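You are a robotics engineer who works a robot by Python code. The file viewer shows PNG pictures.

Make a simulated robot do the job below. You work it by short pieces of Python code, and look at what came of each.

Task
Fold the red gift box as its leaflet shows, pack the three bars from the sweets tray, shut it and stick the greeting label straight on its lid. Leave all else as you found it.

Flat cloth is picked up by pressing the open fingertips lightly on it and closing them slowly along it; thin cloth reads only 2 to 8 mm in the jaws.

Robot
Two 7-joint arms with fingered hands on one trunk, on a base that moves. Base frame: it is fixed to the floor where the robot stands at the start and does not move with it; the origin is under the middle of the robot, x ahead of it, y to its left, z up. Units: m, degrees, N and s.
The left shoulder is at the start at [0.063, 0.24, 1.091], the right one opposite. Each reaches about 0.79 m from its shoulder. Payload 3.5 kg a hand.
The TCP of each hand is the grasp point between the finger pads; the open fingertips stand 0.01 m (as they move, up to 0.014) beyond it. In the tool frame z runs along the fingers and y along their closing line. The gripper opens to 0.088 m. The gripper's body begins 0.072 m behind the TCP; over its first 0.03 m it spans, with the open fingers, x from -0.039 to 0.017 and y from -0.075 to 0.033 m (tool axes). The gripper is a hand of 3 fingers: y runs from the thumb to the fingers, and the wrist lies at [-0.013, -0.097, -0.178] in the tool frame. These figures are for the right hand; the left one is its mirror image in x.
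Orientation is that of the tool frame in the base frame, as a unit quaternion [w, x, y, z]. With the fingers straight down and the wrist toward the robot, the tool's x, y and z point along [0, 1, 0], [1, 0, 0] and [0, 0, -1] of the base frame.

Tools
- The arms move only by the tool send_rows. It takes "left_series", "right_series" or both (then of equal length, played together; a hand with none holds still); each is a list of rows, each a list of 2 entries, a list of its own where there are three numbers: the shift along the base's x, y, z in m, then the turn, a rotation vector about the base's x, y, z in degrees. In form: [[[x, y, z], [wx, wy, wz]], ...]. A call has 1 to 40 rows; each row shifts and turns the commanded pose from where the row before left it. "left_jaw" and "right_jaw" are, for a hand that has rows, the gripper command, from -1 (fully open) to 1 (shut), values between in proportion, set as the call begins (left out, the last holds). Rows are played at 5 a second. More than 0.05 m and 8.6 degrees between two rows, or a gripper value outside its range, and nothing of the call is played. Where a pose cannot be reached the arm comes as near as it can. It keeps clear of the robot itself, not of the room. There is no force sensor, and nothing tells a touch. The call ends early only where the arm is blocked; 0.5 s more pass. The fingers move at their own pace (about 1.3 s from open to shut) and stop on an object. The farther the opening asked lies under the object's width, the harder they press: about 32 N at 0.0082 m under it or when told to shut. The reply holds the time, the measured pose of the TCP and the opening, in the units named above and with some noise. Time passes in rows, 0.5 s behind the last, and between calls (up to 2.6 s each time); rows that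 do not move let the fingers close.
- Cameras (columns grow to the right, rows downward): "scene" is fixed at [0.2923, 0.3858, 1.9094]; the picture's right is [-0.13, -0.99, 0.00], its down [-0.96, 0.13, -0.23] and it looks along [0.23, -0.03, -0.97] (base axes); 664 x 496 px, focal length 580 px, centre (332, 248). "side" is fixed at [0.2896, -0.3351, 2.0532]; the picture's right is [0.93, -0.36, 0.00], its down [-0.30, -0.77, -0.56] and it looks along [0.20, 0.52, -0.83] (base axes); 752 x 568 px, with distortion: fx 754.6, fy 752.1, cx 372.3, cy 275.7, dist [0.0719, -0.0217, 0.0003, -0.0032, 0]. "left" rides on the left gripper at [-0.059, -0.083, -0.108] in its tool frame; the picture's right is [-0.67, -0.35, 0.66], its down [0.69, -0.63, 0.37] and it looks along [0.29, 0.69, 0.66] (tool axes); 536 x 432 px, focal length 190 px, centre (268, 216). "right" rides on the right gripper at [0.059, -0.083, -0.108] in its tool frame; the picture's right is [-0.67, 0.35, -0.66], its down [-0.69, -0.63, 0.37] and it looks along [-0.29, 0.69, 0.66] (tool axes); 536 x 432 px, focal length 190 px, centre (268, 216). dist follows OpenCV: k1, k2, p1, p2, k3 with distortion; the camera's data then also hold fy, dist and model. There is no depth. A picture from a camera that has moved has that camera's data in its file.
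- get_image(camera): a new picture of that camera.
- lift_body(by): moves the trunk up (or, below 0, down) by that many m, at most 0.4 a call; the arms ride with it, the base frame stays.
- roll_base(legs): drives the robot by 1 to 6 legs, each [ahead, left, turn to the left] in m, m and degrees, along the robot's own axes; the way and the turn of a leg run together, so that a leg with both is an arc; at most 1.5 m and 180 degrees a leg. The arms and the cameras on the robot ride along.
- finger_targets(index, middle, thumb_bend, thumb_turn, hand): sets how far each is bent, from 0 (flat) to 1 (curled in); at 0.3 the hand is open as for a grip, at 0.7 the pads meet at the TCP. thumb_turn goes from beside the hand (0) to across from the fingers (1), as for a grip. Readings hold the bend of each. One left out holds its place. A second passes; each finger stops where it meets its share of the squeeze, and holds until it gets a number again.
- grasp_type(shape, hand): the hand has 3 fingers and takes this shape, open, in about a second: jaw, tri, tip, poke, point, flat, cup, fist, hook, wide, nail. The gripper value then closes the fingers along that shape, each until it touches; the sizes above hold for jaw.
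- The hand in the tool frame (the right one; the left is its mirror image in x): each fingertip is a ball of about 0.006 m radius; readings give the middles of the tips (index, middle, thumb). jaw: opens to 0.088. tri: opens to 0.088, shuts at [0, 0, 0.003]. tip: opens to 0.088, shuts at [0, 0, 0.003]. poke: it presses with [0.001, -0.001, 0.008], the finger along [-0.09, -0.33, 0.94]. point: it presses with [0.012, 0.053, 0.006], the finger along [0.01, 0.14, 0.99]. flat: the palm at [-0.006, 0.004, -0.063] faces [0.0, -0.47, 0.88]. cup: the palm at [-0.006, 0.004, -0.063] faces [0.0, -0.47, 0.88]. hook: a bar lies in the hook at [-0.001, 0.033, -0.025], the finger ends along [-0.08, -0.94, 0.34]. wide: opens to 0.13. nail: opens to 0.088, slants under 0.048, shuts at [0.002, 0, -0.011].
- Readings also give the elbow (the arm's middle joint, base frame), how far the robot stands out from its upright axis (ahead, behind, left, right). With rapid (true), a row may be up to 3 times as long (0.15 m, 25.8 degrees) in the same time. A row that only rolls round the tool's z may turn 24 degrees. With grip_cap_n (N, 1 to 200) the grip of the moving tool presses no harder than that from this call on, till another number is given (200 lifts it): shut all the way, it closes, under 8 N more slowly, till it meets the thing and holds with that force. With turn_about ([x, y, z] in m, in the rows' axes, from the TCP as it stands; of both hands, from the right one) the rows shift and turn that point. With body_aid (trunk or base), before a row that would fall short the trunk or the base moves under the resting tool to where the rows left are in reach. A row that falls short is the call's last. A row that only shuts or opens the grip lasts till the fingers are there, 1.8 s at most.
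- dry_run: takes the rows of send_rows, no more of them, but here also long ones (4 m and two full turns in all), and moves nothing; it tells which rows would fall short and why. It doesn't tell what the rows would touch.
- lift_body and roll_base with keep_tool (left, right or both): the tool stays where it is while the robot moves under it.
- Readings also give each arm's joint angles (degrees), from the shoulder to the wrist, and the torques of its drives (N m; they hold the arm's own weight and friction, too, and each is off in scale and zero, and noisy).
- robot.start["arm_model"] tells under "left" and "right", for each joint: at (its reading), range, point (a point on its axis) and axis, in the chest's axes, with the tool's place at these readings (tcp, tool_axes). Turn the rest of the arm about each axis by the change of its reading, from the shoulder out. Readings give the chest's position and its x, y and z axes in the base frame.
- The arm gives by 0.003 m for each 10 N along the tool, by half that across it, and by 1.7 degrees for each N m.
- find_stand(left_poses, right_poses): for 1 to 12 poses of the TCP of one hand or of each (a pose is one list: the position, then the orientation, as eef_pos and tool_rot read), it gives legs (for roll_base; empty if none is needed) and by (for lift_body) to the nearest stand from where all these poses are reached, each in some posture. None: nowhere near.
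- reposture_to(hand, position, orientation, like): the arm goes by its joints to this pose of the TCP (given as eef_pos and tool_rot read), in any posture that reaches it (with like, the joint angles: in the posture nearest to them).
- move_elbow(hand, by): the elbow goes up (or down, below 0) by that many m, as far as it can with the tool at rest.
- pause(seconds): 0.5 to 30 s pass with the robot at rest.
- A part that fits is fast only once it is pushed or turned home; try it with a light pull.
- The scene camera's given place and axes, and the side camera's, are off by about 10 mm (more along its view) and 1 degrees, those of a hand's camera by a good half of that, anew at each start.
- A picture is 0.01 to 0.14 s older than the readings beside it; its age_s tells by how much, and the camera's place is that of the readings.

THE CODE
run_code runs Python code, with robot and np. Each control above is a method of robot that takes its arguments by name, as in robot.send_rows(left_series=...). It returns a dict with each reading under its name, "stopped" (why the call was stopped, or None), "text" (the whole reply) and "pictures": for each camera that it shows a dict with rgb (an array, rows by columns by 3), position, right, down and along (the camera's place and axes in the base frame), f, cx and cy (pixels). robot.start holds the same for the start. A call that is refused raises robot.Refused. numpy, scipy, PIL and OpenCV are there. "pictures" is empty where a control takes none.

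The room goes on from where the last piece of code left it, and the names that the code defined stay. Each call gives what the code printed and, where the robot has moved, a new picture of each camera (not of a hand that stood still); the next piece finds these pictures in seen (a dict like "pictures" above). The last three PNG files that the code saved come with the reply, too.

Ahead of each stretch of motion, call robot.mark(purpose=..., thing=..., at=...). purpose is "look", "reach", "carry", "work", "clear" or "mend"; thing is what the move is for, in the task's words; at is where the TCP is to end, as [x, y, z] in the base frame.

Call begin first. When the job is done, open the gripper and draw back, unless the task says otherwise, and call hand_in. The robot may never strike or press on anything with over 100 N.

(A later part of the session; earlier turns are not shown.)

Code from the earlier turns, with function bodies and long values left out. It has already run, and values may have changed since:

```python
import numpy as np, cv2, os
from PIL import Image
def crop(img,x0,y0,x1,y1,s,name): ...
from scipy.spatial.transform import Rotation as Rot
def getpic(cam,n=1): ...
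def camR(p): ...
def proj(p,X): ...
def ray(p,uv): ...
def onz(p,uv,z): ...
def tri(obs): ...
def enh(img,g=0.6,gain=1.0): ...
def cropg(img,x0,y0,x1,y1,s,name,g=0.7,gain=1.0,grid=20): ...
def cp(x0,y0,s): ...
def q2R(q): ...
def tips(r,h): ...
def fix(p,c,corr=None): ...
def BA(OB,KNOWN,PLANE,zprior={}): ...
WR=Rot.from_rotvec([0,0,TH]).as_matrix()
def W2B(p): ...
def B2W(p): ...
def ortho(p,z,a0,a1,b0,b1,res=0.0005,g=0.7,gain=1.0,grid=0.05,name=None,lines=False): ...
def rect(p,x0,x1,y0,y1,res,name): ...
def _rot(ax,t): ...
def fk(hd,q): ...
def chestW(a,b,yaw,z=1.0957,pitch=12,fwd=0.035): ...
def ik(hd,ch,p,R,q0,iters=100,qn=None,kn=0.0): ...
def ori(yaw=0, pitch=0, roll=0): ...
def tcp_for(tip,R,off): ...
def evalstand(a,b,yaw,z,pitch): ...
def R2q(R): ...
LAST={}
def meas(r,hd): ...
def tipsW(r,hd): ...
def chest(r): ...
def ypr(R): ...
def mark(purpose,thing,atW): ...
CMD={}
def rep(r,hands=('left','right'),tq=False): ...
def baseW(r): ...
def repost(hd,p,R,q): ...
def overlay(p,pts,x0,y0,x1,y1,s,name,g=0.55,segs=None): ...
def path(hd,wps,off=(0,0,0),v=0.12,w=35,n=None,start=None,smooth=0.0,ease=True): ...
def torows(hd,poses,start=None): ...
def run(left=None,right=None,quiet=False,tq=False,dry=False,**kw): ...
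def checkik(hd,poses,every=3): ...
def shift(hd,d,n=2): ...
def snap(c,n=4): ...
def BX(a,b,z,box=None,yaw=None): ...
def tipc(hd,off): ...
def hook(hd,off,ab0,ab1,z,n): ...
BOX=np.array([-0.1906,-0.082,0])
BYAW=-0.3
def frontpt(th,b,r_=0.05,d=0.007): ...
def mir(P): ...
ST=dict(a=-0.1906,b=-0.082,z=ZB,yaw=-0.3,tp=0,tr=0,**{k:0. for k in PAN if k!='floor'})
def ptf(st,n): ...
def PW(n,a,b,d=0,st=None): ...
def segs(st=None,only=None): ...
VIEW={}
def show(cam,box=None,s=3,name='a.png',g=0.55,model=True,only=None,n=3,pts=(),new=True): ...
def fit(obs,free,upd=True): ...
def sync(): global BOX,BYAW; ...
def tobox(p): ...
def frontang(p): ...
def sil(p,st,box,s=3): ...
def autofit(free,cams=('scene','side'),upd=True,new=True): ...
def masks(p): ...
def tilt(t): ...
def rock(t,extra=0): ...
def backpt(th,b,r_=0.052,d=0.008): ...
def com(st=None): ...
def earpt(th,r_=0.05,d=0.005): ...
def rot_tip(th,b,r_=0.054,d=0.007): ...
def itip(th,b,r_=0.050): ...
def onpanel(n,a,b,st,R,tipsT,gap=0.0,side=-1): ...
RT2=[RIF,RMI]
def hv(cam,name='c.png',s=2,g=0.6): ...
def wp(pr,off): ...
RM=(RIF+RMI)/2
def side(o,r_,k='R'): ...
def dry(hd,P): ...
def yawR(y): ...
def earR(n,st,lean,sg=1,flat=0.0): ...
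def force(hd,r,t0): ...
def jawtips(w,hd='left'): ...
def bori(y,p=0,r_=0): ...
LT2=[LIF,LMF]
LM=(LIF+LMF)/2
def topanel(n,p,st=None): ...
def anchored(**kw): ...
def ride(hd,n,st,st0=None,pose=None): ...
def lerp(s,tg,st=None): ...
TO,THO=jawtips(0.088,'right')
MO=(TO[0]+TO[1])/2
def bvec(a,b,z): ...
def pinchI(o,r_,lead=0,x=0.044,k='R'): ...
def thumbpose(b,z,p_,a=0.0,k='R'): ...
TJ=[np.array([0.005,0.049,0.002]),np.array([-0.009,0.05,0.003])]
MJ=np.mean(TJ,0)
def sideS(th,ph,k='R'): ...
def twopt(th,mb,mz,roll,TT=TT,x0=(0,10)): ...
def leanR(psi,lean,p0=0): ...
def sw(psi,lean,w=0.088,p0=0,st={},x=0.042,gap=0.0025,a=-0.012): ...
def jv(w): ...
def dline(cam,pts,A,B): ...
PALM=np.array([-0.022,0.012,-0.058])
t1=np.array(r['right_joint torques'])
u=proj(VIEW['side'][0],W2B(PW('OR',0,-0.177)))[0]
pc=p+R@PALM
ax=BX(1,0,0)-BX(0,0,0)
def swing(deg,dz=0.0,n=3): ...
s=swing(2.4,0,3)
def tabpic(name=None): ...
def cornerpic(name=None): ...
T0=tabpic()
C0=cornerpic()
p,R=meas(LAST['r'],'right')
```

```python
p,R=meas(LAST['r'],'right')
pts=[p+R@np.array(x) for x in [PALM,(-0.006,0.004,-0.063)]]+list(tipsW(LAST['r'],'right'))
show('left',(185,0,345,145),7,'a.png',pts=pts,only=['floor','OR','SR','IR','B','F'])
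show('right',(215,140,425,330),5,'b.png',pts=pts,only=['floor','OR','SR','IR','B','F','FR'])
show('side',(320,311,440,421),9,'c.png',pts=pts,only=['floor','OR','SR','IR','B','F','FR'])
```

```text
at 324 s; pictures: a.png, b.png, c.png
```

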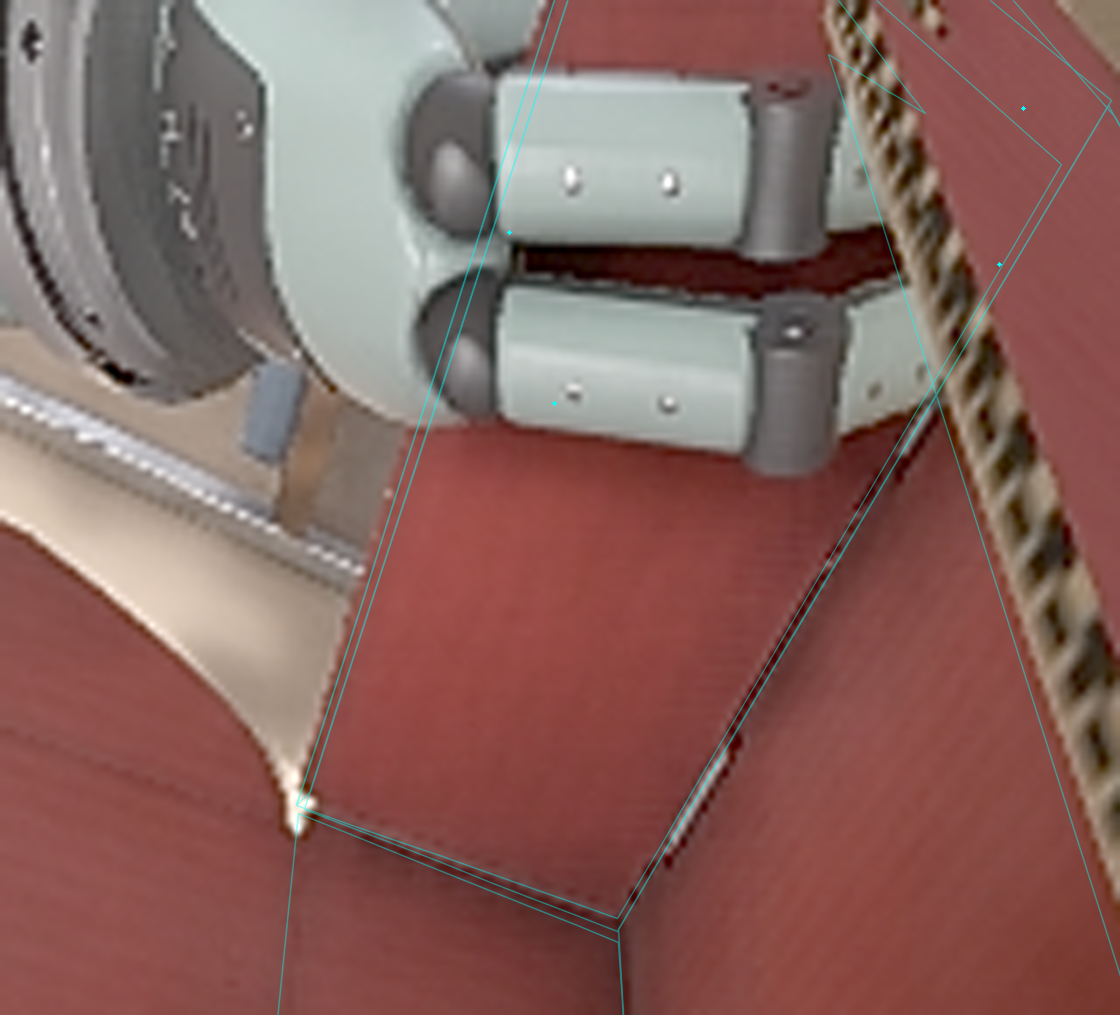

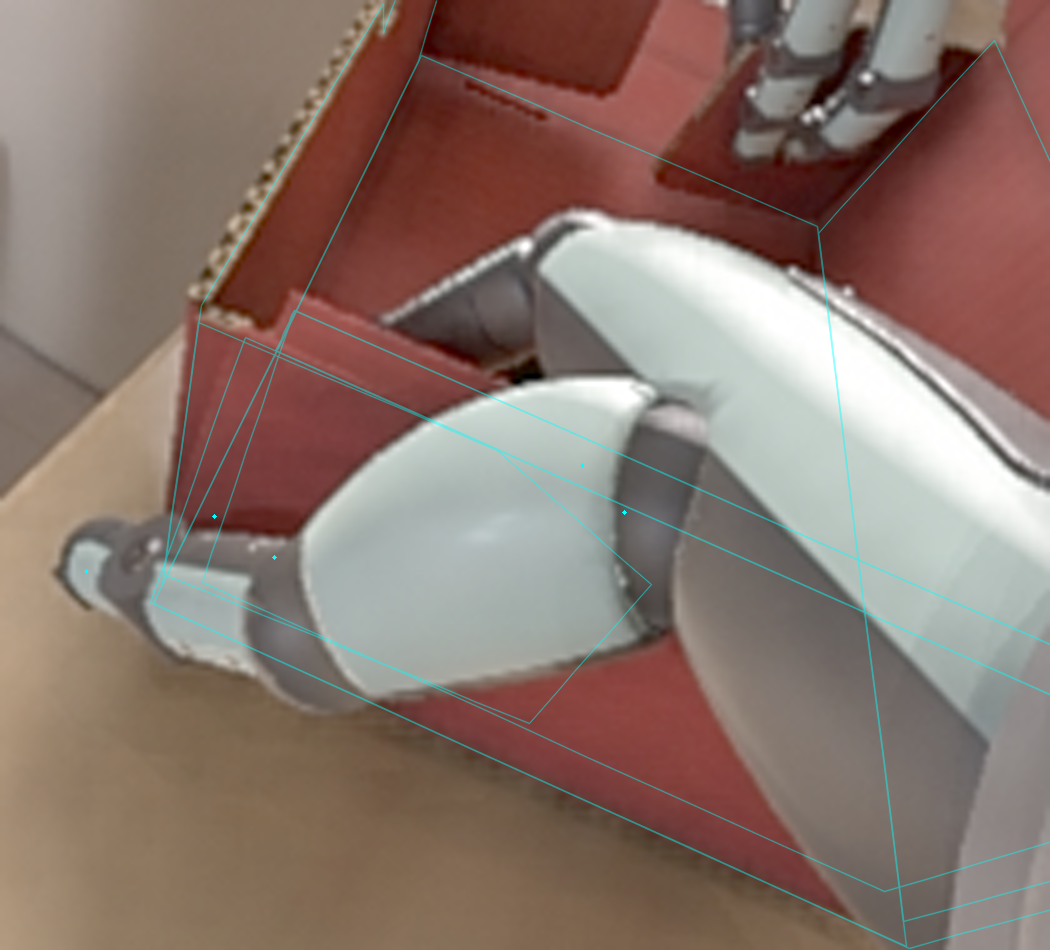

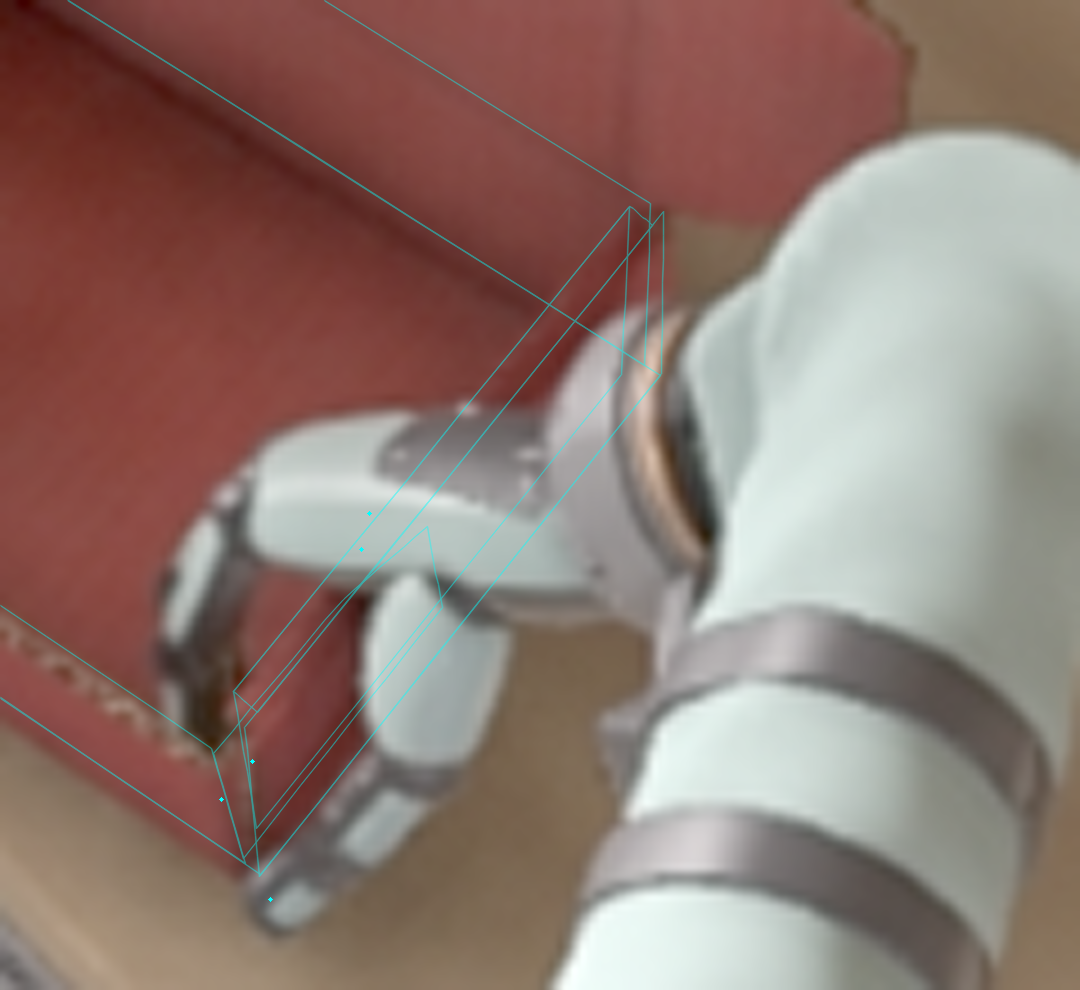

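```python
def wrench(hd,r,t0):
    ch=chest(r); q=np.array(r[hd+'_joint angles']); x,Rx,pts,axs=fk(hd,q)
    J=np.hstack([np.cross(axs,x-pts)@ch[1].T, axs@ch[1].T])   # 7x6, base axes
    dt=np.array(r[hd+'_joint torques'])-t0
    wgt=np.array([1,1,1,1,4,4,4.])
    w=np.linalg.lstsq(J*wgt[:,None],dt*wgt,rcond=None)[0]
    Rb=Rot.from_euler('z',-BYAW,degrees=True).as_matrix()@WR.T
    return np.round(Rb@w[:3],2),np.round(Rb@w[3:],3),np.round(dt,2)
r=LAST['r']
print(wrench('right',r,t1))
p,R=meas(r,'right'); pc,Rc=CMD['right']
print(Rot.from_euler('z',-BYAW,degrees=True).apply(Rot.from_matrix(R@Rc.T).as_rotvec(degrees=True)), tobox(p), ypr(Rc))
print(r['text'][:1500])
```

```text
(array([-2.01, -2.01, -6.76]), array([-0.557, -0.008, -0.277]), array([-3.04,  2.41, -1.92, -1.97, -1.66, -0.72,  0.11]))
[ 0.08593004 -0.99215068  0.38379475] [-0.06085226 -0.10717806  0.8158    ] [98. -2. 29.]
time_s: 323.8
left_eef_pos: [0.4277, 0.4151, 0.8349]
left_tool_rot: [-0.026, 0.849, 0.491, 0.194]
left_width: 0.0
left_shape: jaw
left_bend: [0.71, 0.71, 0.68, 1.0]
left_fingertips: [[-0.0057, 0.0012, 0.0033], [0.0082, 0.0042, 0.0032], [-0.0004, -0.0063, 0.0018]]
left_joint angles: [20.7, 30.4, -25.9, 98.9, 52.4, -57.6, -15.4]
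left_joint torques: [8.37, 3.98, 2.88, 4.14, 0.1, 0.24, -0.06]
left_elbow: [0.0105, 0.4512, 0.9677]
right_eef_pos: [0.4559, 0.2033, 0.8158]
right_tool_rot: [-0.23, -0.252, 0.937, -0.077]
right_width: 0.0124
right_shape: fingers
right_bend: [0.69, 0.65, 0.66, 0.87]
right_fingertips: [[0.0052, 0.0099, 0.0019], [-0.009, 0.0125, 0.002], [0.0191, -0.0132, 0.0028]]
right_joint angles: [49.9, 8.3, -23.6, 45.6, 108.5, -117.0, -21.8]
right_joint torques: [5.52, 4.0, -0.1, 0.54, -1.49, -0.53, 0.13]
right_elbow: [0.3928, -0.0372, 1.0268]
trunk travel left (down, up): [-0.294, 0.16]
robot x, y, heading: [0.0438, 0.0458, 26.3]
stands out: [0.603, 0.264, 0.45, 0.306]
chest position: [0.034, 0.0483, 1.2182]
chest axes: [[0.8947, 0.4409, -0.0711], [-0.4421, 0.897, -0.0014], [0.0632, 0.0327, 0.9975]]
at 324 s; pictures: none, as the robot has not moved
```

```python
PALM=np.array([-0.018,0.004,-0.074])
s=swing(2.3,-0.001,4); mark('work','right inner wall: tabs into their slots',s[-1][0])
r=run(right=s); print(force('right',r,t1),[np.round(tobox(x),4) for x in tipsW(r,'right')])
T1=tabpic(); C1=cornerpic()
Image.fromarray(np.hstack([T0,T1])).save('a.png'); Image.fromarray(np.hstack([C0,C1])).save('b.png')
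```

```text
R t325.1 p[-0.184  -0.3046  0.8175] ypr[99.4  0.7 28.1] w0.0136 err[0.1 1.7 5.1] 1.0deg
   q [  50    8  -23   45  109 -116  -24] elb [-0.33 -0.51  1.02] bend [0.7, 0.65, 0.66, 0.83] tips [[-0.1897, -0.2973, 0.8194], [-0.179, -0.2911, 0.8116], [-0.2032, -0.3211, 0.8271]]
[  0.9  -2.1 -10.1] [array([-0.0664, -0.0966,  0.8194]), array([-0.0548, -0.0927,  0.8116]), array([-0.0844, -0.1173,  0.8271])]
at 325 s; pictures: scene, side, a.png, b.png
```

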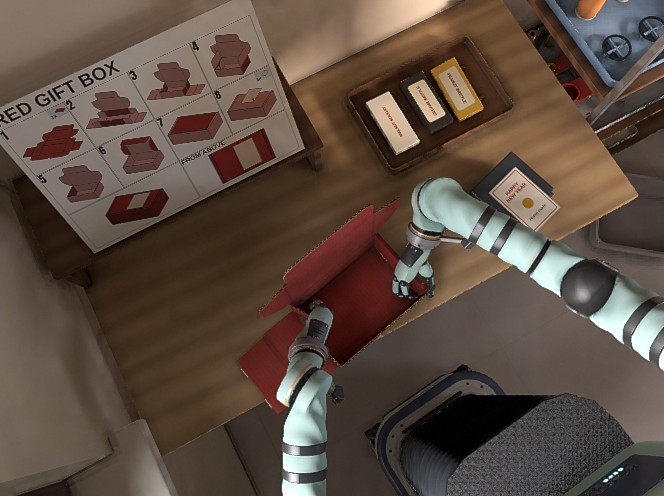

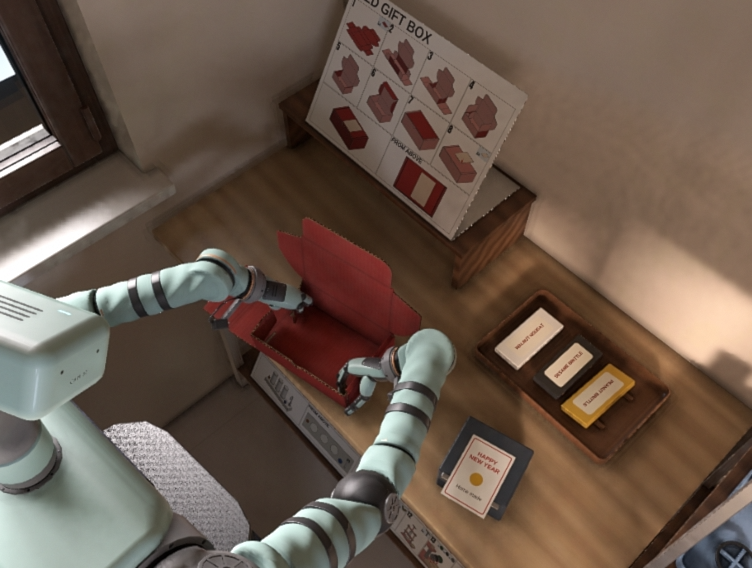

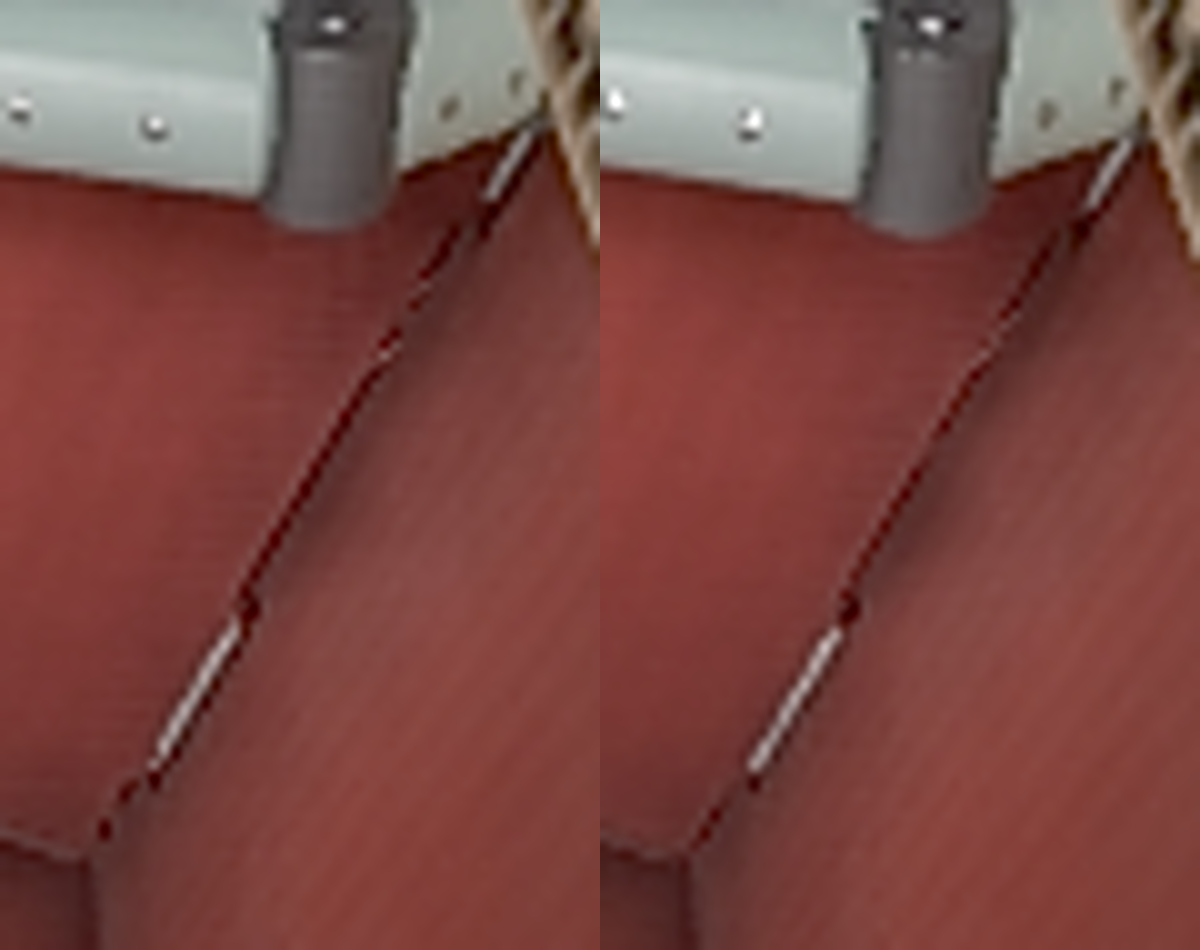

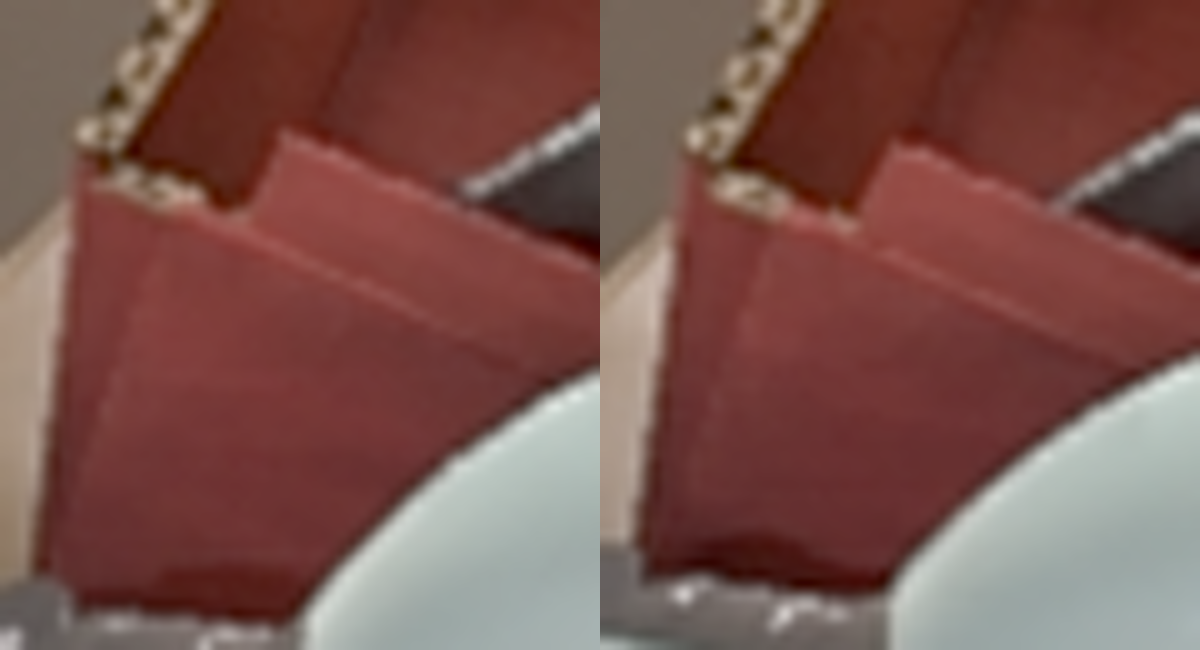

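```python
s=shift('right',[0,0,-0.005],4); mark('work','right inner wall: press the roll home',s[-1][0])
r=run(right=s); print(force('right',r,t1),wrench('right',r,t1),[np.round(tobox(x),4) for x in tipsW(r,'right')])
T2=tabpic(); C2=cornerpic()
Image.fromarray(np.hstack([T1,T2])).save('a.png'); Image.fromarray(np.hstack([C1,C2])).save('b.png')
```

```text
R t326.5 p[-0.1823 -0.3029  0.8142] ypr[99.6  0.9 27.7] w0.0154 err[1.7 3.5 6.8] 1.4deg
   q [  50    8  -22   44  109 -116  -25] elb [-0.33 -0.5   1.03] bend [0.71, 0.66, 0.66, 0.8] tips [[-0.1881, -0.2956, 0.8161], [-0.177, -0.2897, 0.8091], [-0.2038, -0.3197, 0.8262]]
[  4.4  -2.7 -17.8] (array([  2.3 ,  -3.17, -15.96]), array([-0.815,  0.657, -0.013]), array([-5.45,  3.4 , -3.32, -3.82, -3.21, -1.05,  0.12])) [array([-0.0645, -0.0953,  0.8161]), array([-0.0525, -0.0917,  0.8091]), array([-0.0847, -0.1159,  0.8262])]
at 326 s; pictures: scene, side, a.png, b.png
```

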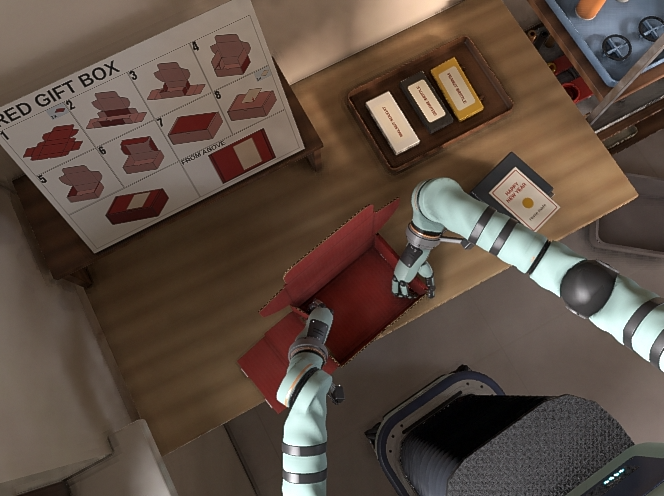

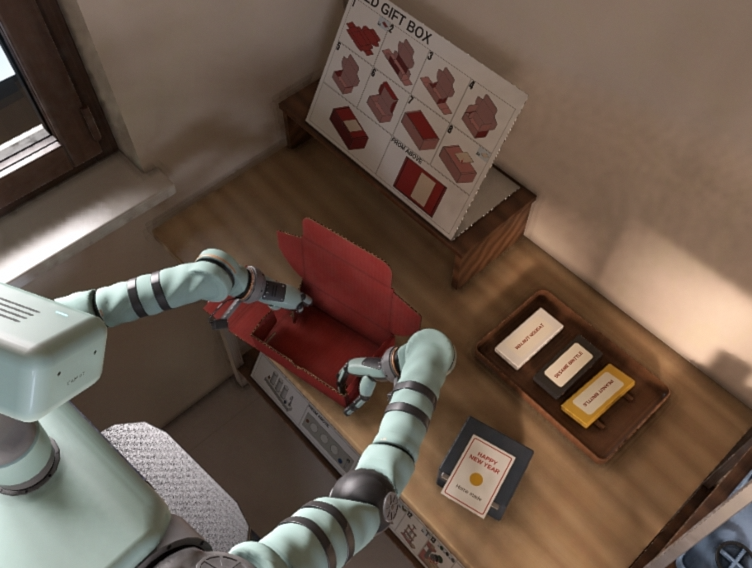

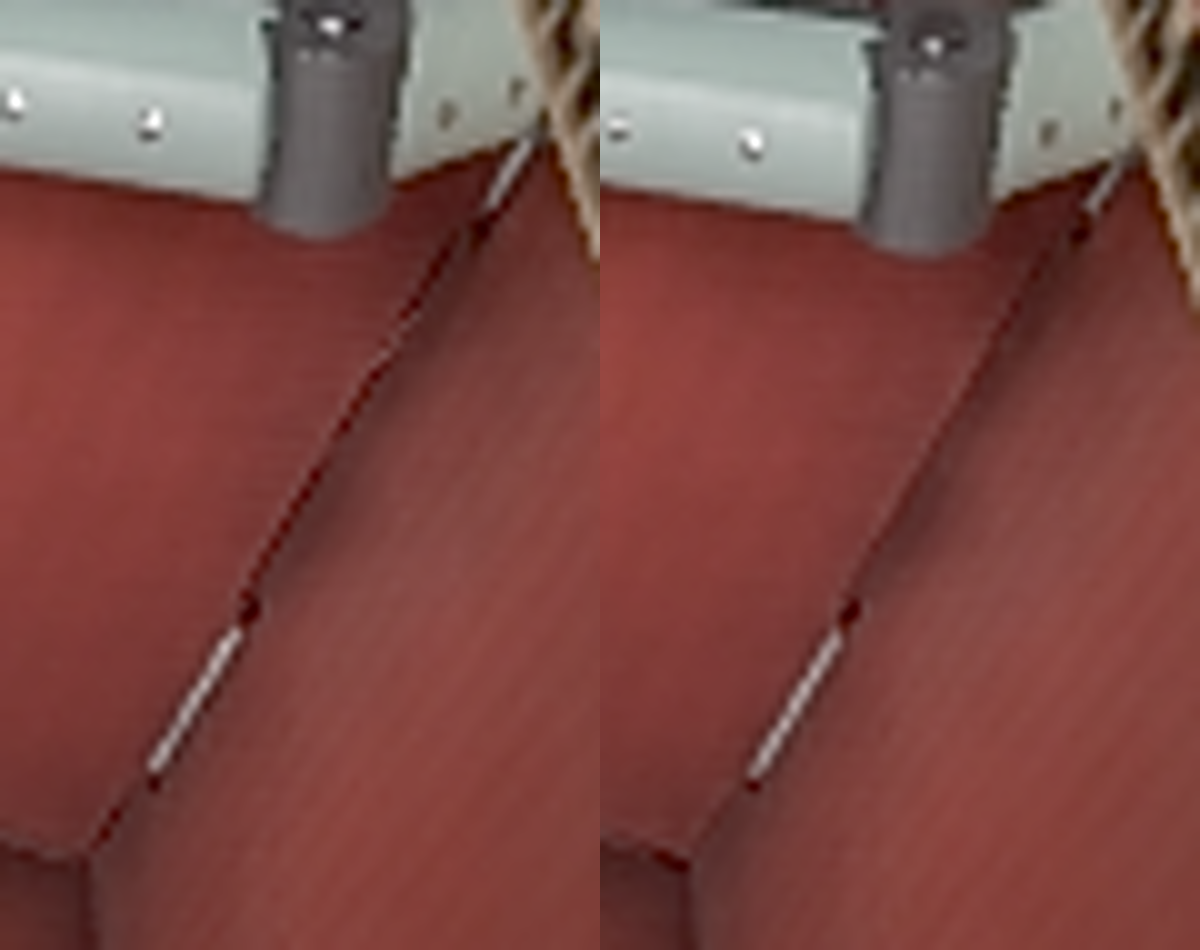

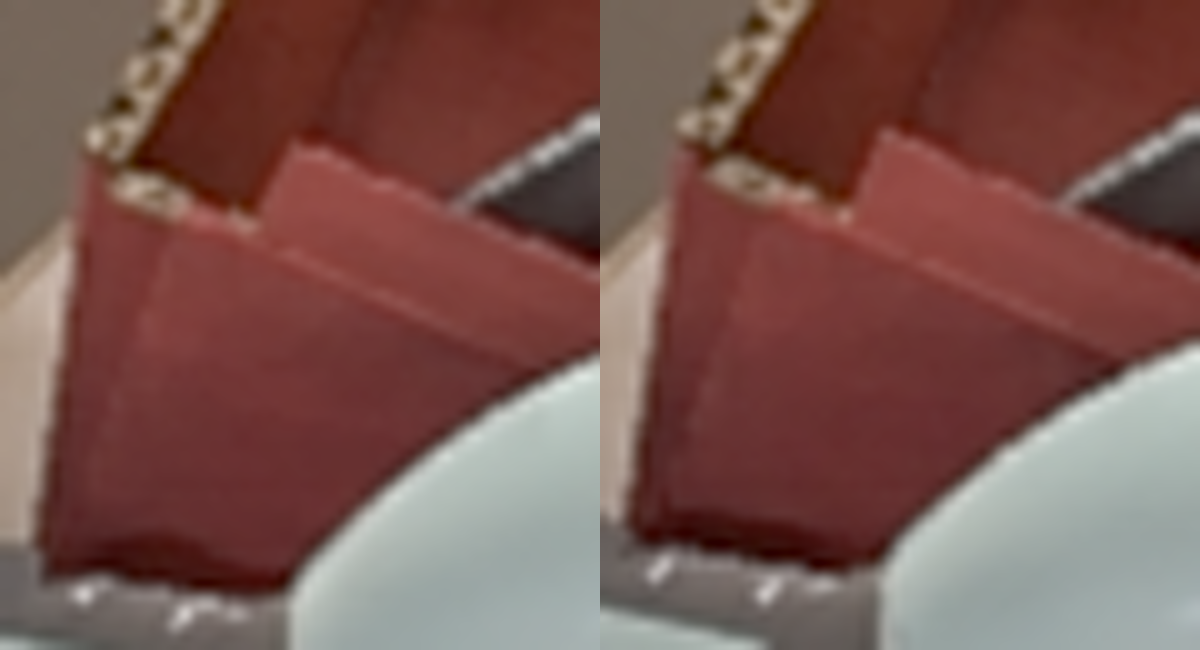

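```python
s=shift('right',[0,0,-0.003],2); r=run(right=s); print(force('right',r,t1))
T3=tabpic(); C3=cornerpic()
r=robot.finger_targets(index=0.55,middle=0.53,hand='right'); rep(r,['right']); print(force('right',r,t1),[np.round(tobox(x),4) for x in tipsW(r,'right')])
T4=tabpic(); C4=cornerpic()
Image.fromarray(np.hstack([T3,T4])).save('a.png'); Image.fromarray(np.hstack([C3,C4])).save('b.png')
```

```text
R t327.3 p[-0.1823 -0.3029  0.8135] ypr[99.7  1.  27.3] w0.0159 err[1.7 3.5 9.1] 1.8deg
   q [  50    8  -22   44  108 -115  -26] elb [-0.33 -0.51  1.03] bend [0.71, 0.68, 0.65, 0.79] tips [[-0.1887, -0.2971, 0.8151], [-0.1762, -0.2901, 0.809], [-0.2049, -0.32, 0.8266]]
[  5.4  -2.5 -23.7]
R t328.6 p[-0.1823 -0.3024  0.8127] ypr[99.8  0.7 27.2] w0.0291 err[1.7 4.  8.3] 2.0deg
   q [  50    8  -22   44  108 -115  -26] elb [-0.33 -0.5   1.03] bend [0.56, 0.61, 0.65, 0.75] tips [[-0.1917, -0.2813, 0.8118], [-0.1779, -0.2816, 0.8099], [-0.2068, -0.3196, 0.8277]]
[  4.5  -0.8 -22.2] [array([-0.0652, -0.0806,  0.8118]), array([-0.0518, -0.0836,  0.8099]), array([-0.0876, -0.1151,  0.8277])]
at 329 s; pictures: scene, right, side, a.png, b.png
```

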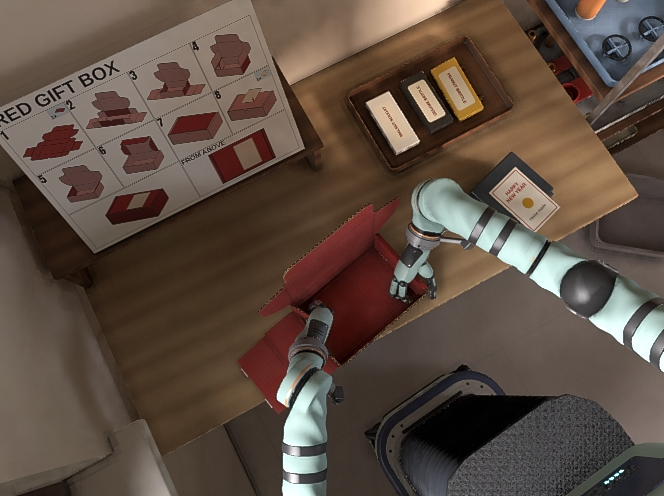

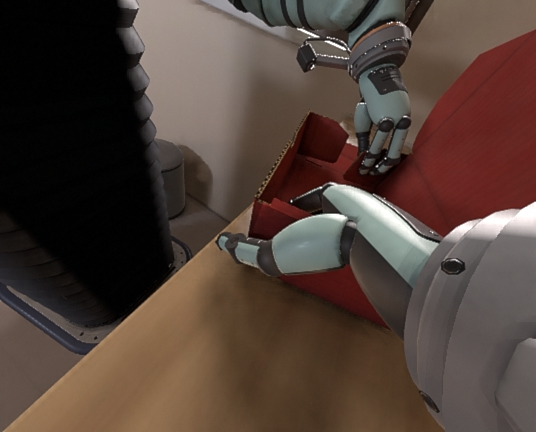

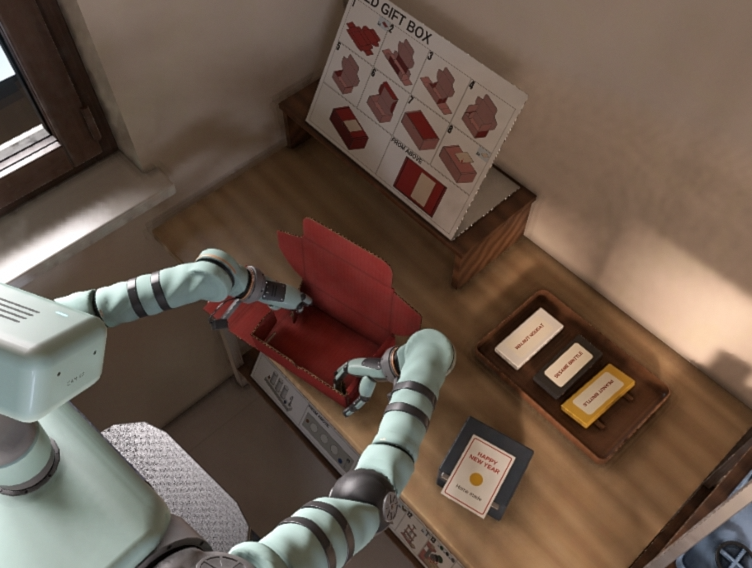

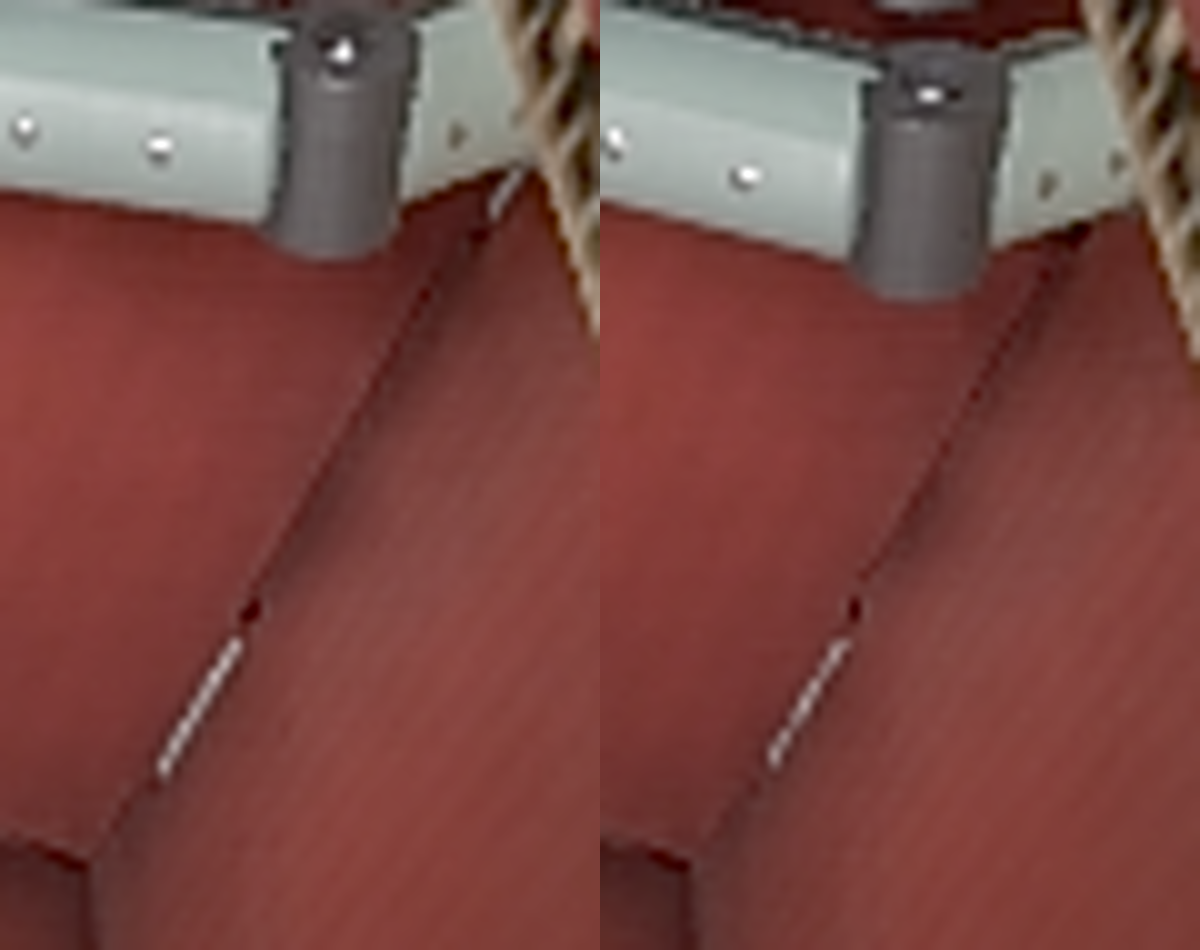

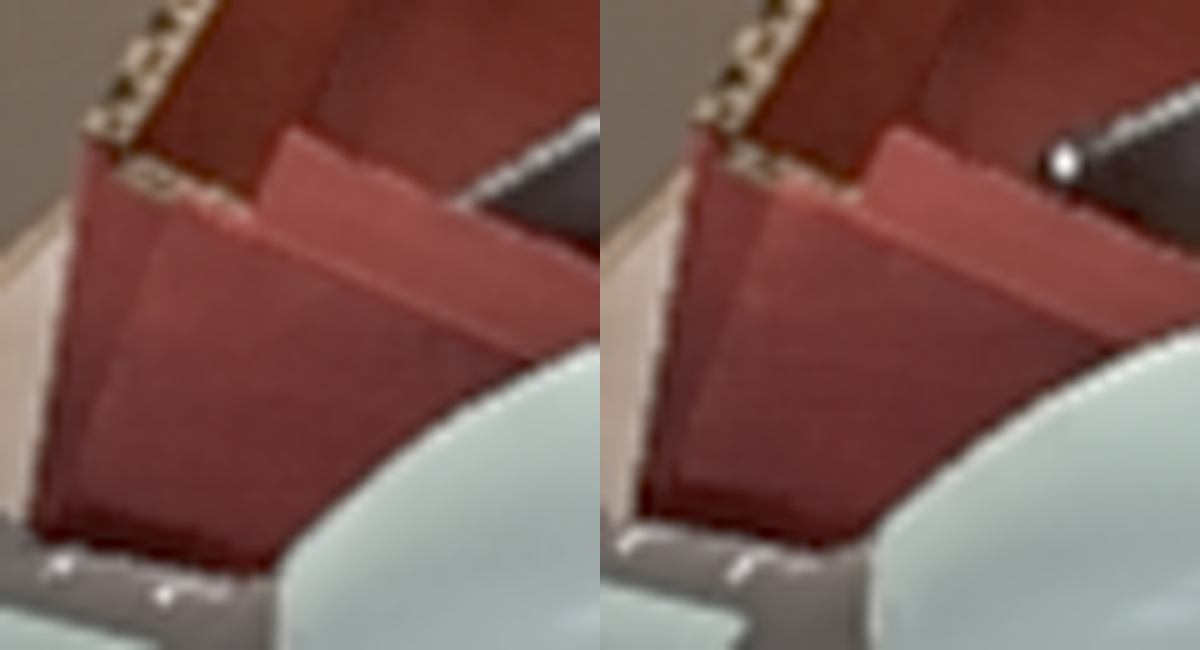

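```python
s=shift('right',[0.001,0.002,0.016],6); mark('clear','right inner wall: let go and check the lock',s[-1][0])
r=run(right=s); print(force('right',r,t1),[np.round(tobox(x),4) for x in tipsW(r,'right')])
T5=tabpic(); C5=cornerpic()
Image.fromarray(np.hstack([T4,T5])).save('a.png'); Image.fromarray(np.hstack([C4,C5])).save('b.png')
```

```text
R t330.3 p[-0.1837 -0.3048  0.8204] ypr[99.3  0.7 29.3] w0.0338 err[-0.6 -0.4 -0. ] 0.2deg
   q [  50    8  -23   46  110 -118  -22] elb [-0.33 -0.51  1.02] bend [0.54, 0.54, 0.66, 0.69] tips [[-0.1941, -0.2821, 0.821], [-0.1807, -0.279, 0.8137], [-0.2131, -0.3216, 0.8422]]
[1.2 0.7 0.2] [array([-0.0678, -0.0809,  0.821 ]), array([-0.054 , -0.0805,  0.8137]), array([-0.0942, -0.1158,  0.8422])]
at 330 s; pictures: scene, right, side, a.png, b.png
```

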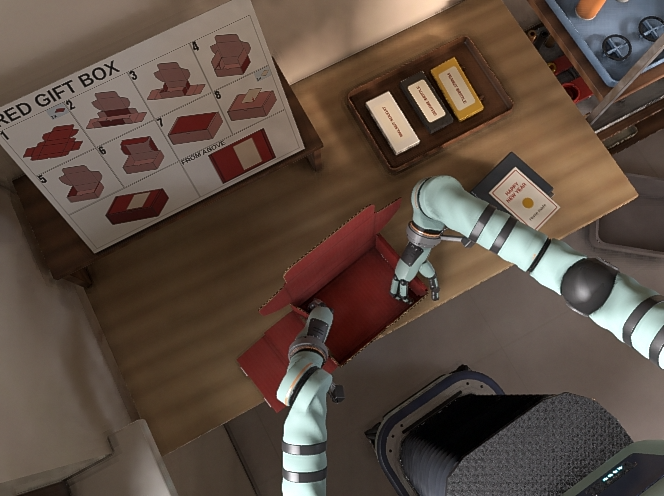

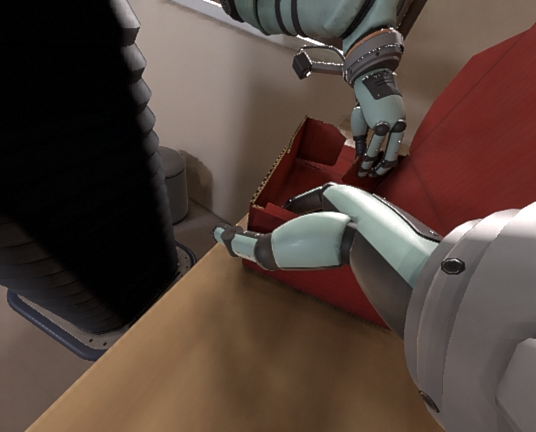

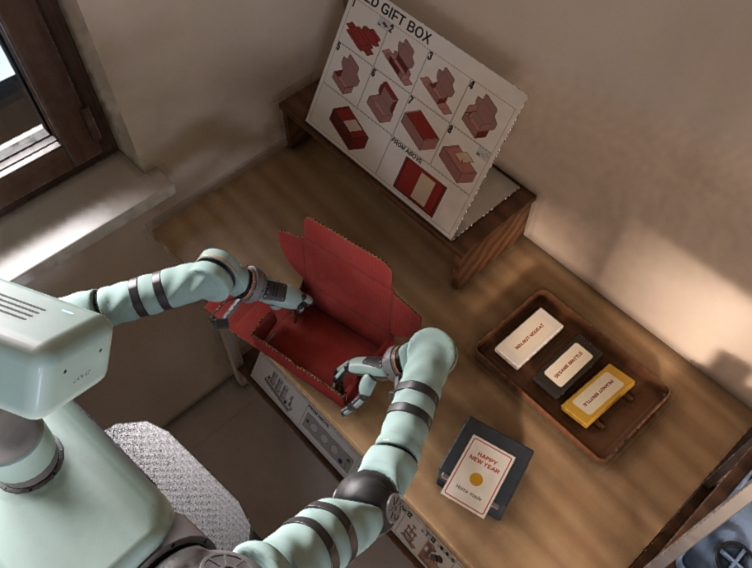

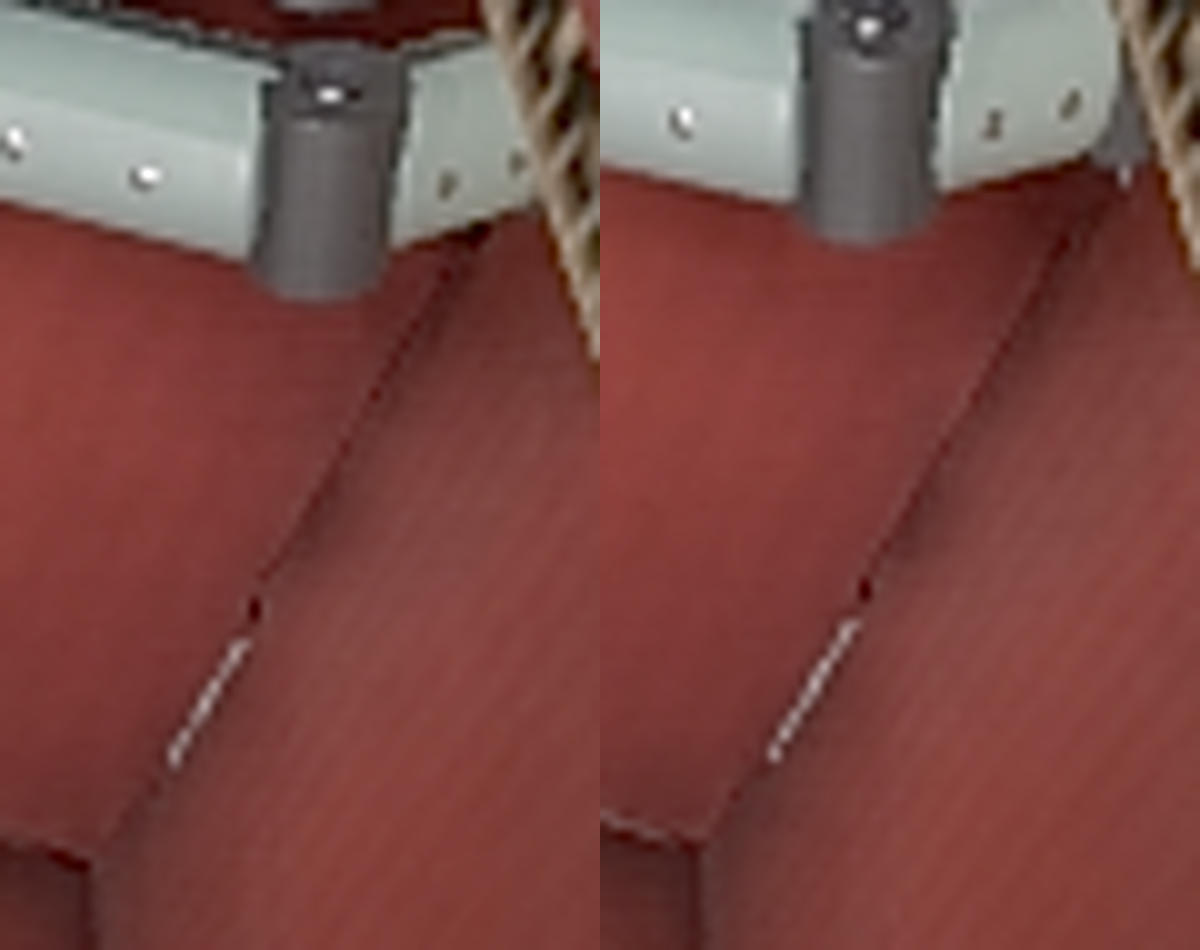

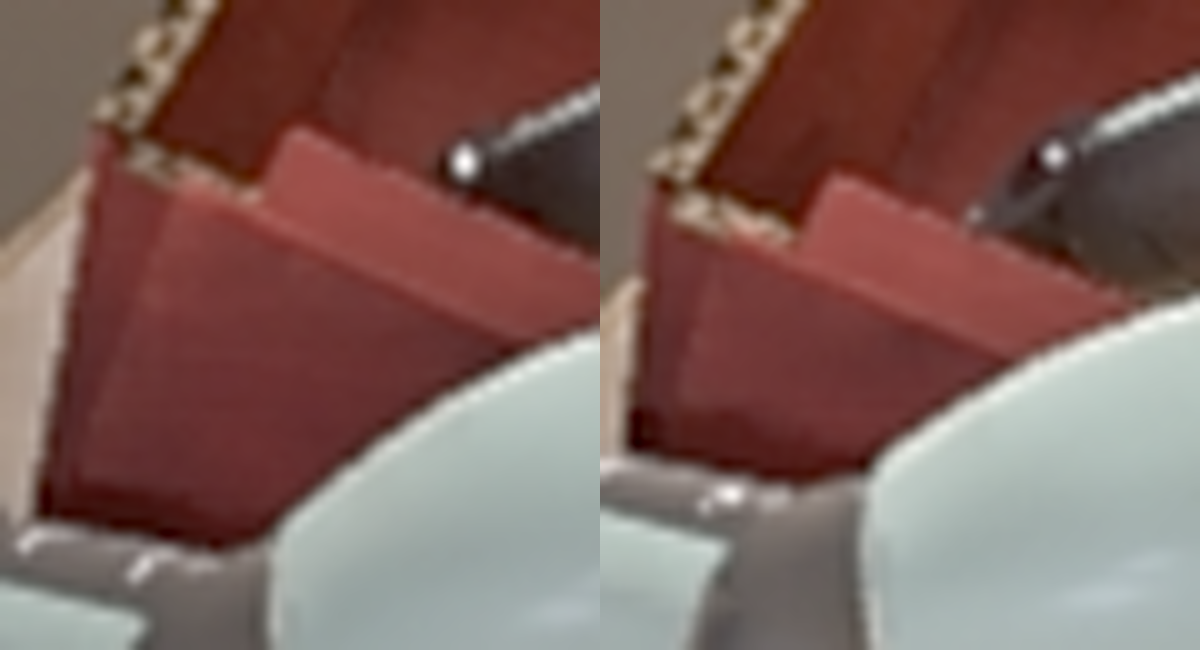

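```python
ST.update(SR=88,IR=92,OR=90)
print(TJ,MJ,RT2,RM,LT2,LM,TO,THO,MO)
for j in robot.start['arm_model']['left']['joints'] if 'joints' in robot.start['arm_model']['left'] else []: print(j)
```

```text
[array([0.005, 0.049, 0.002]), array([-0.009,  0.05 ,  0.003])] [-0.002   0.0495  0.0025] [array([ 0.0101,  0.0809, -0.0208]), array([-0.0094,  0.0889, -0.0158])] [ 0.00035  0.0849  -0.0183 ] [array([-0.0086,  0.079 , -0.0176]), array([ 0.0087,  0.0888, -0.0159])] [ 5.000e-05  8.390e-02 -1.675e-02] [array([0.005, 0.05 , 0.003]), array([-0.009,  0.05 ,  0.003])] [ 0.    -0.05   0.001] [-0.002  0.05   0.003]
at 330 s; pictures: none, as the robot has not moved
```

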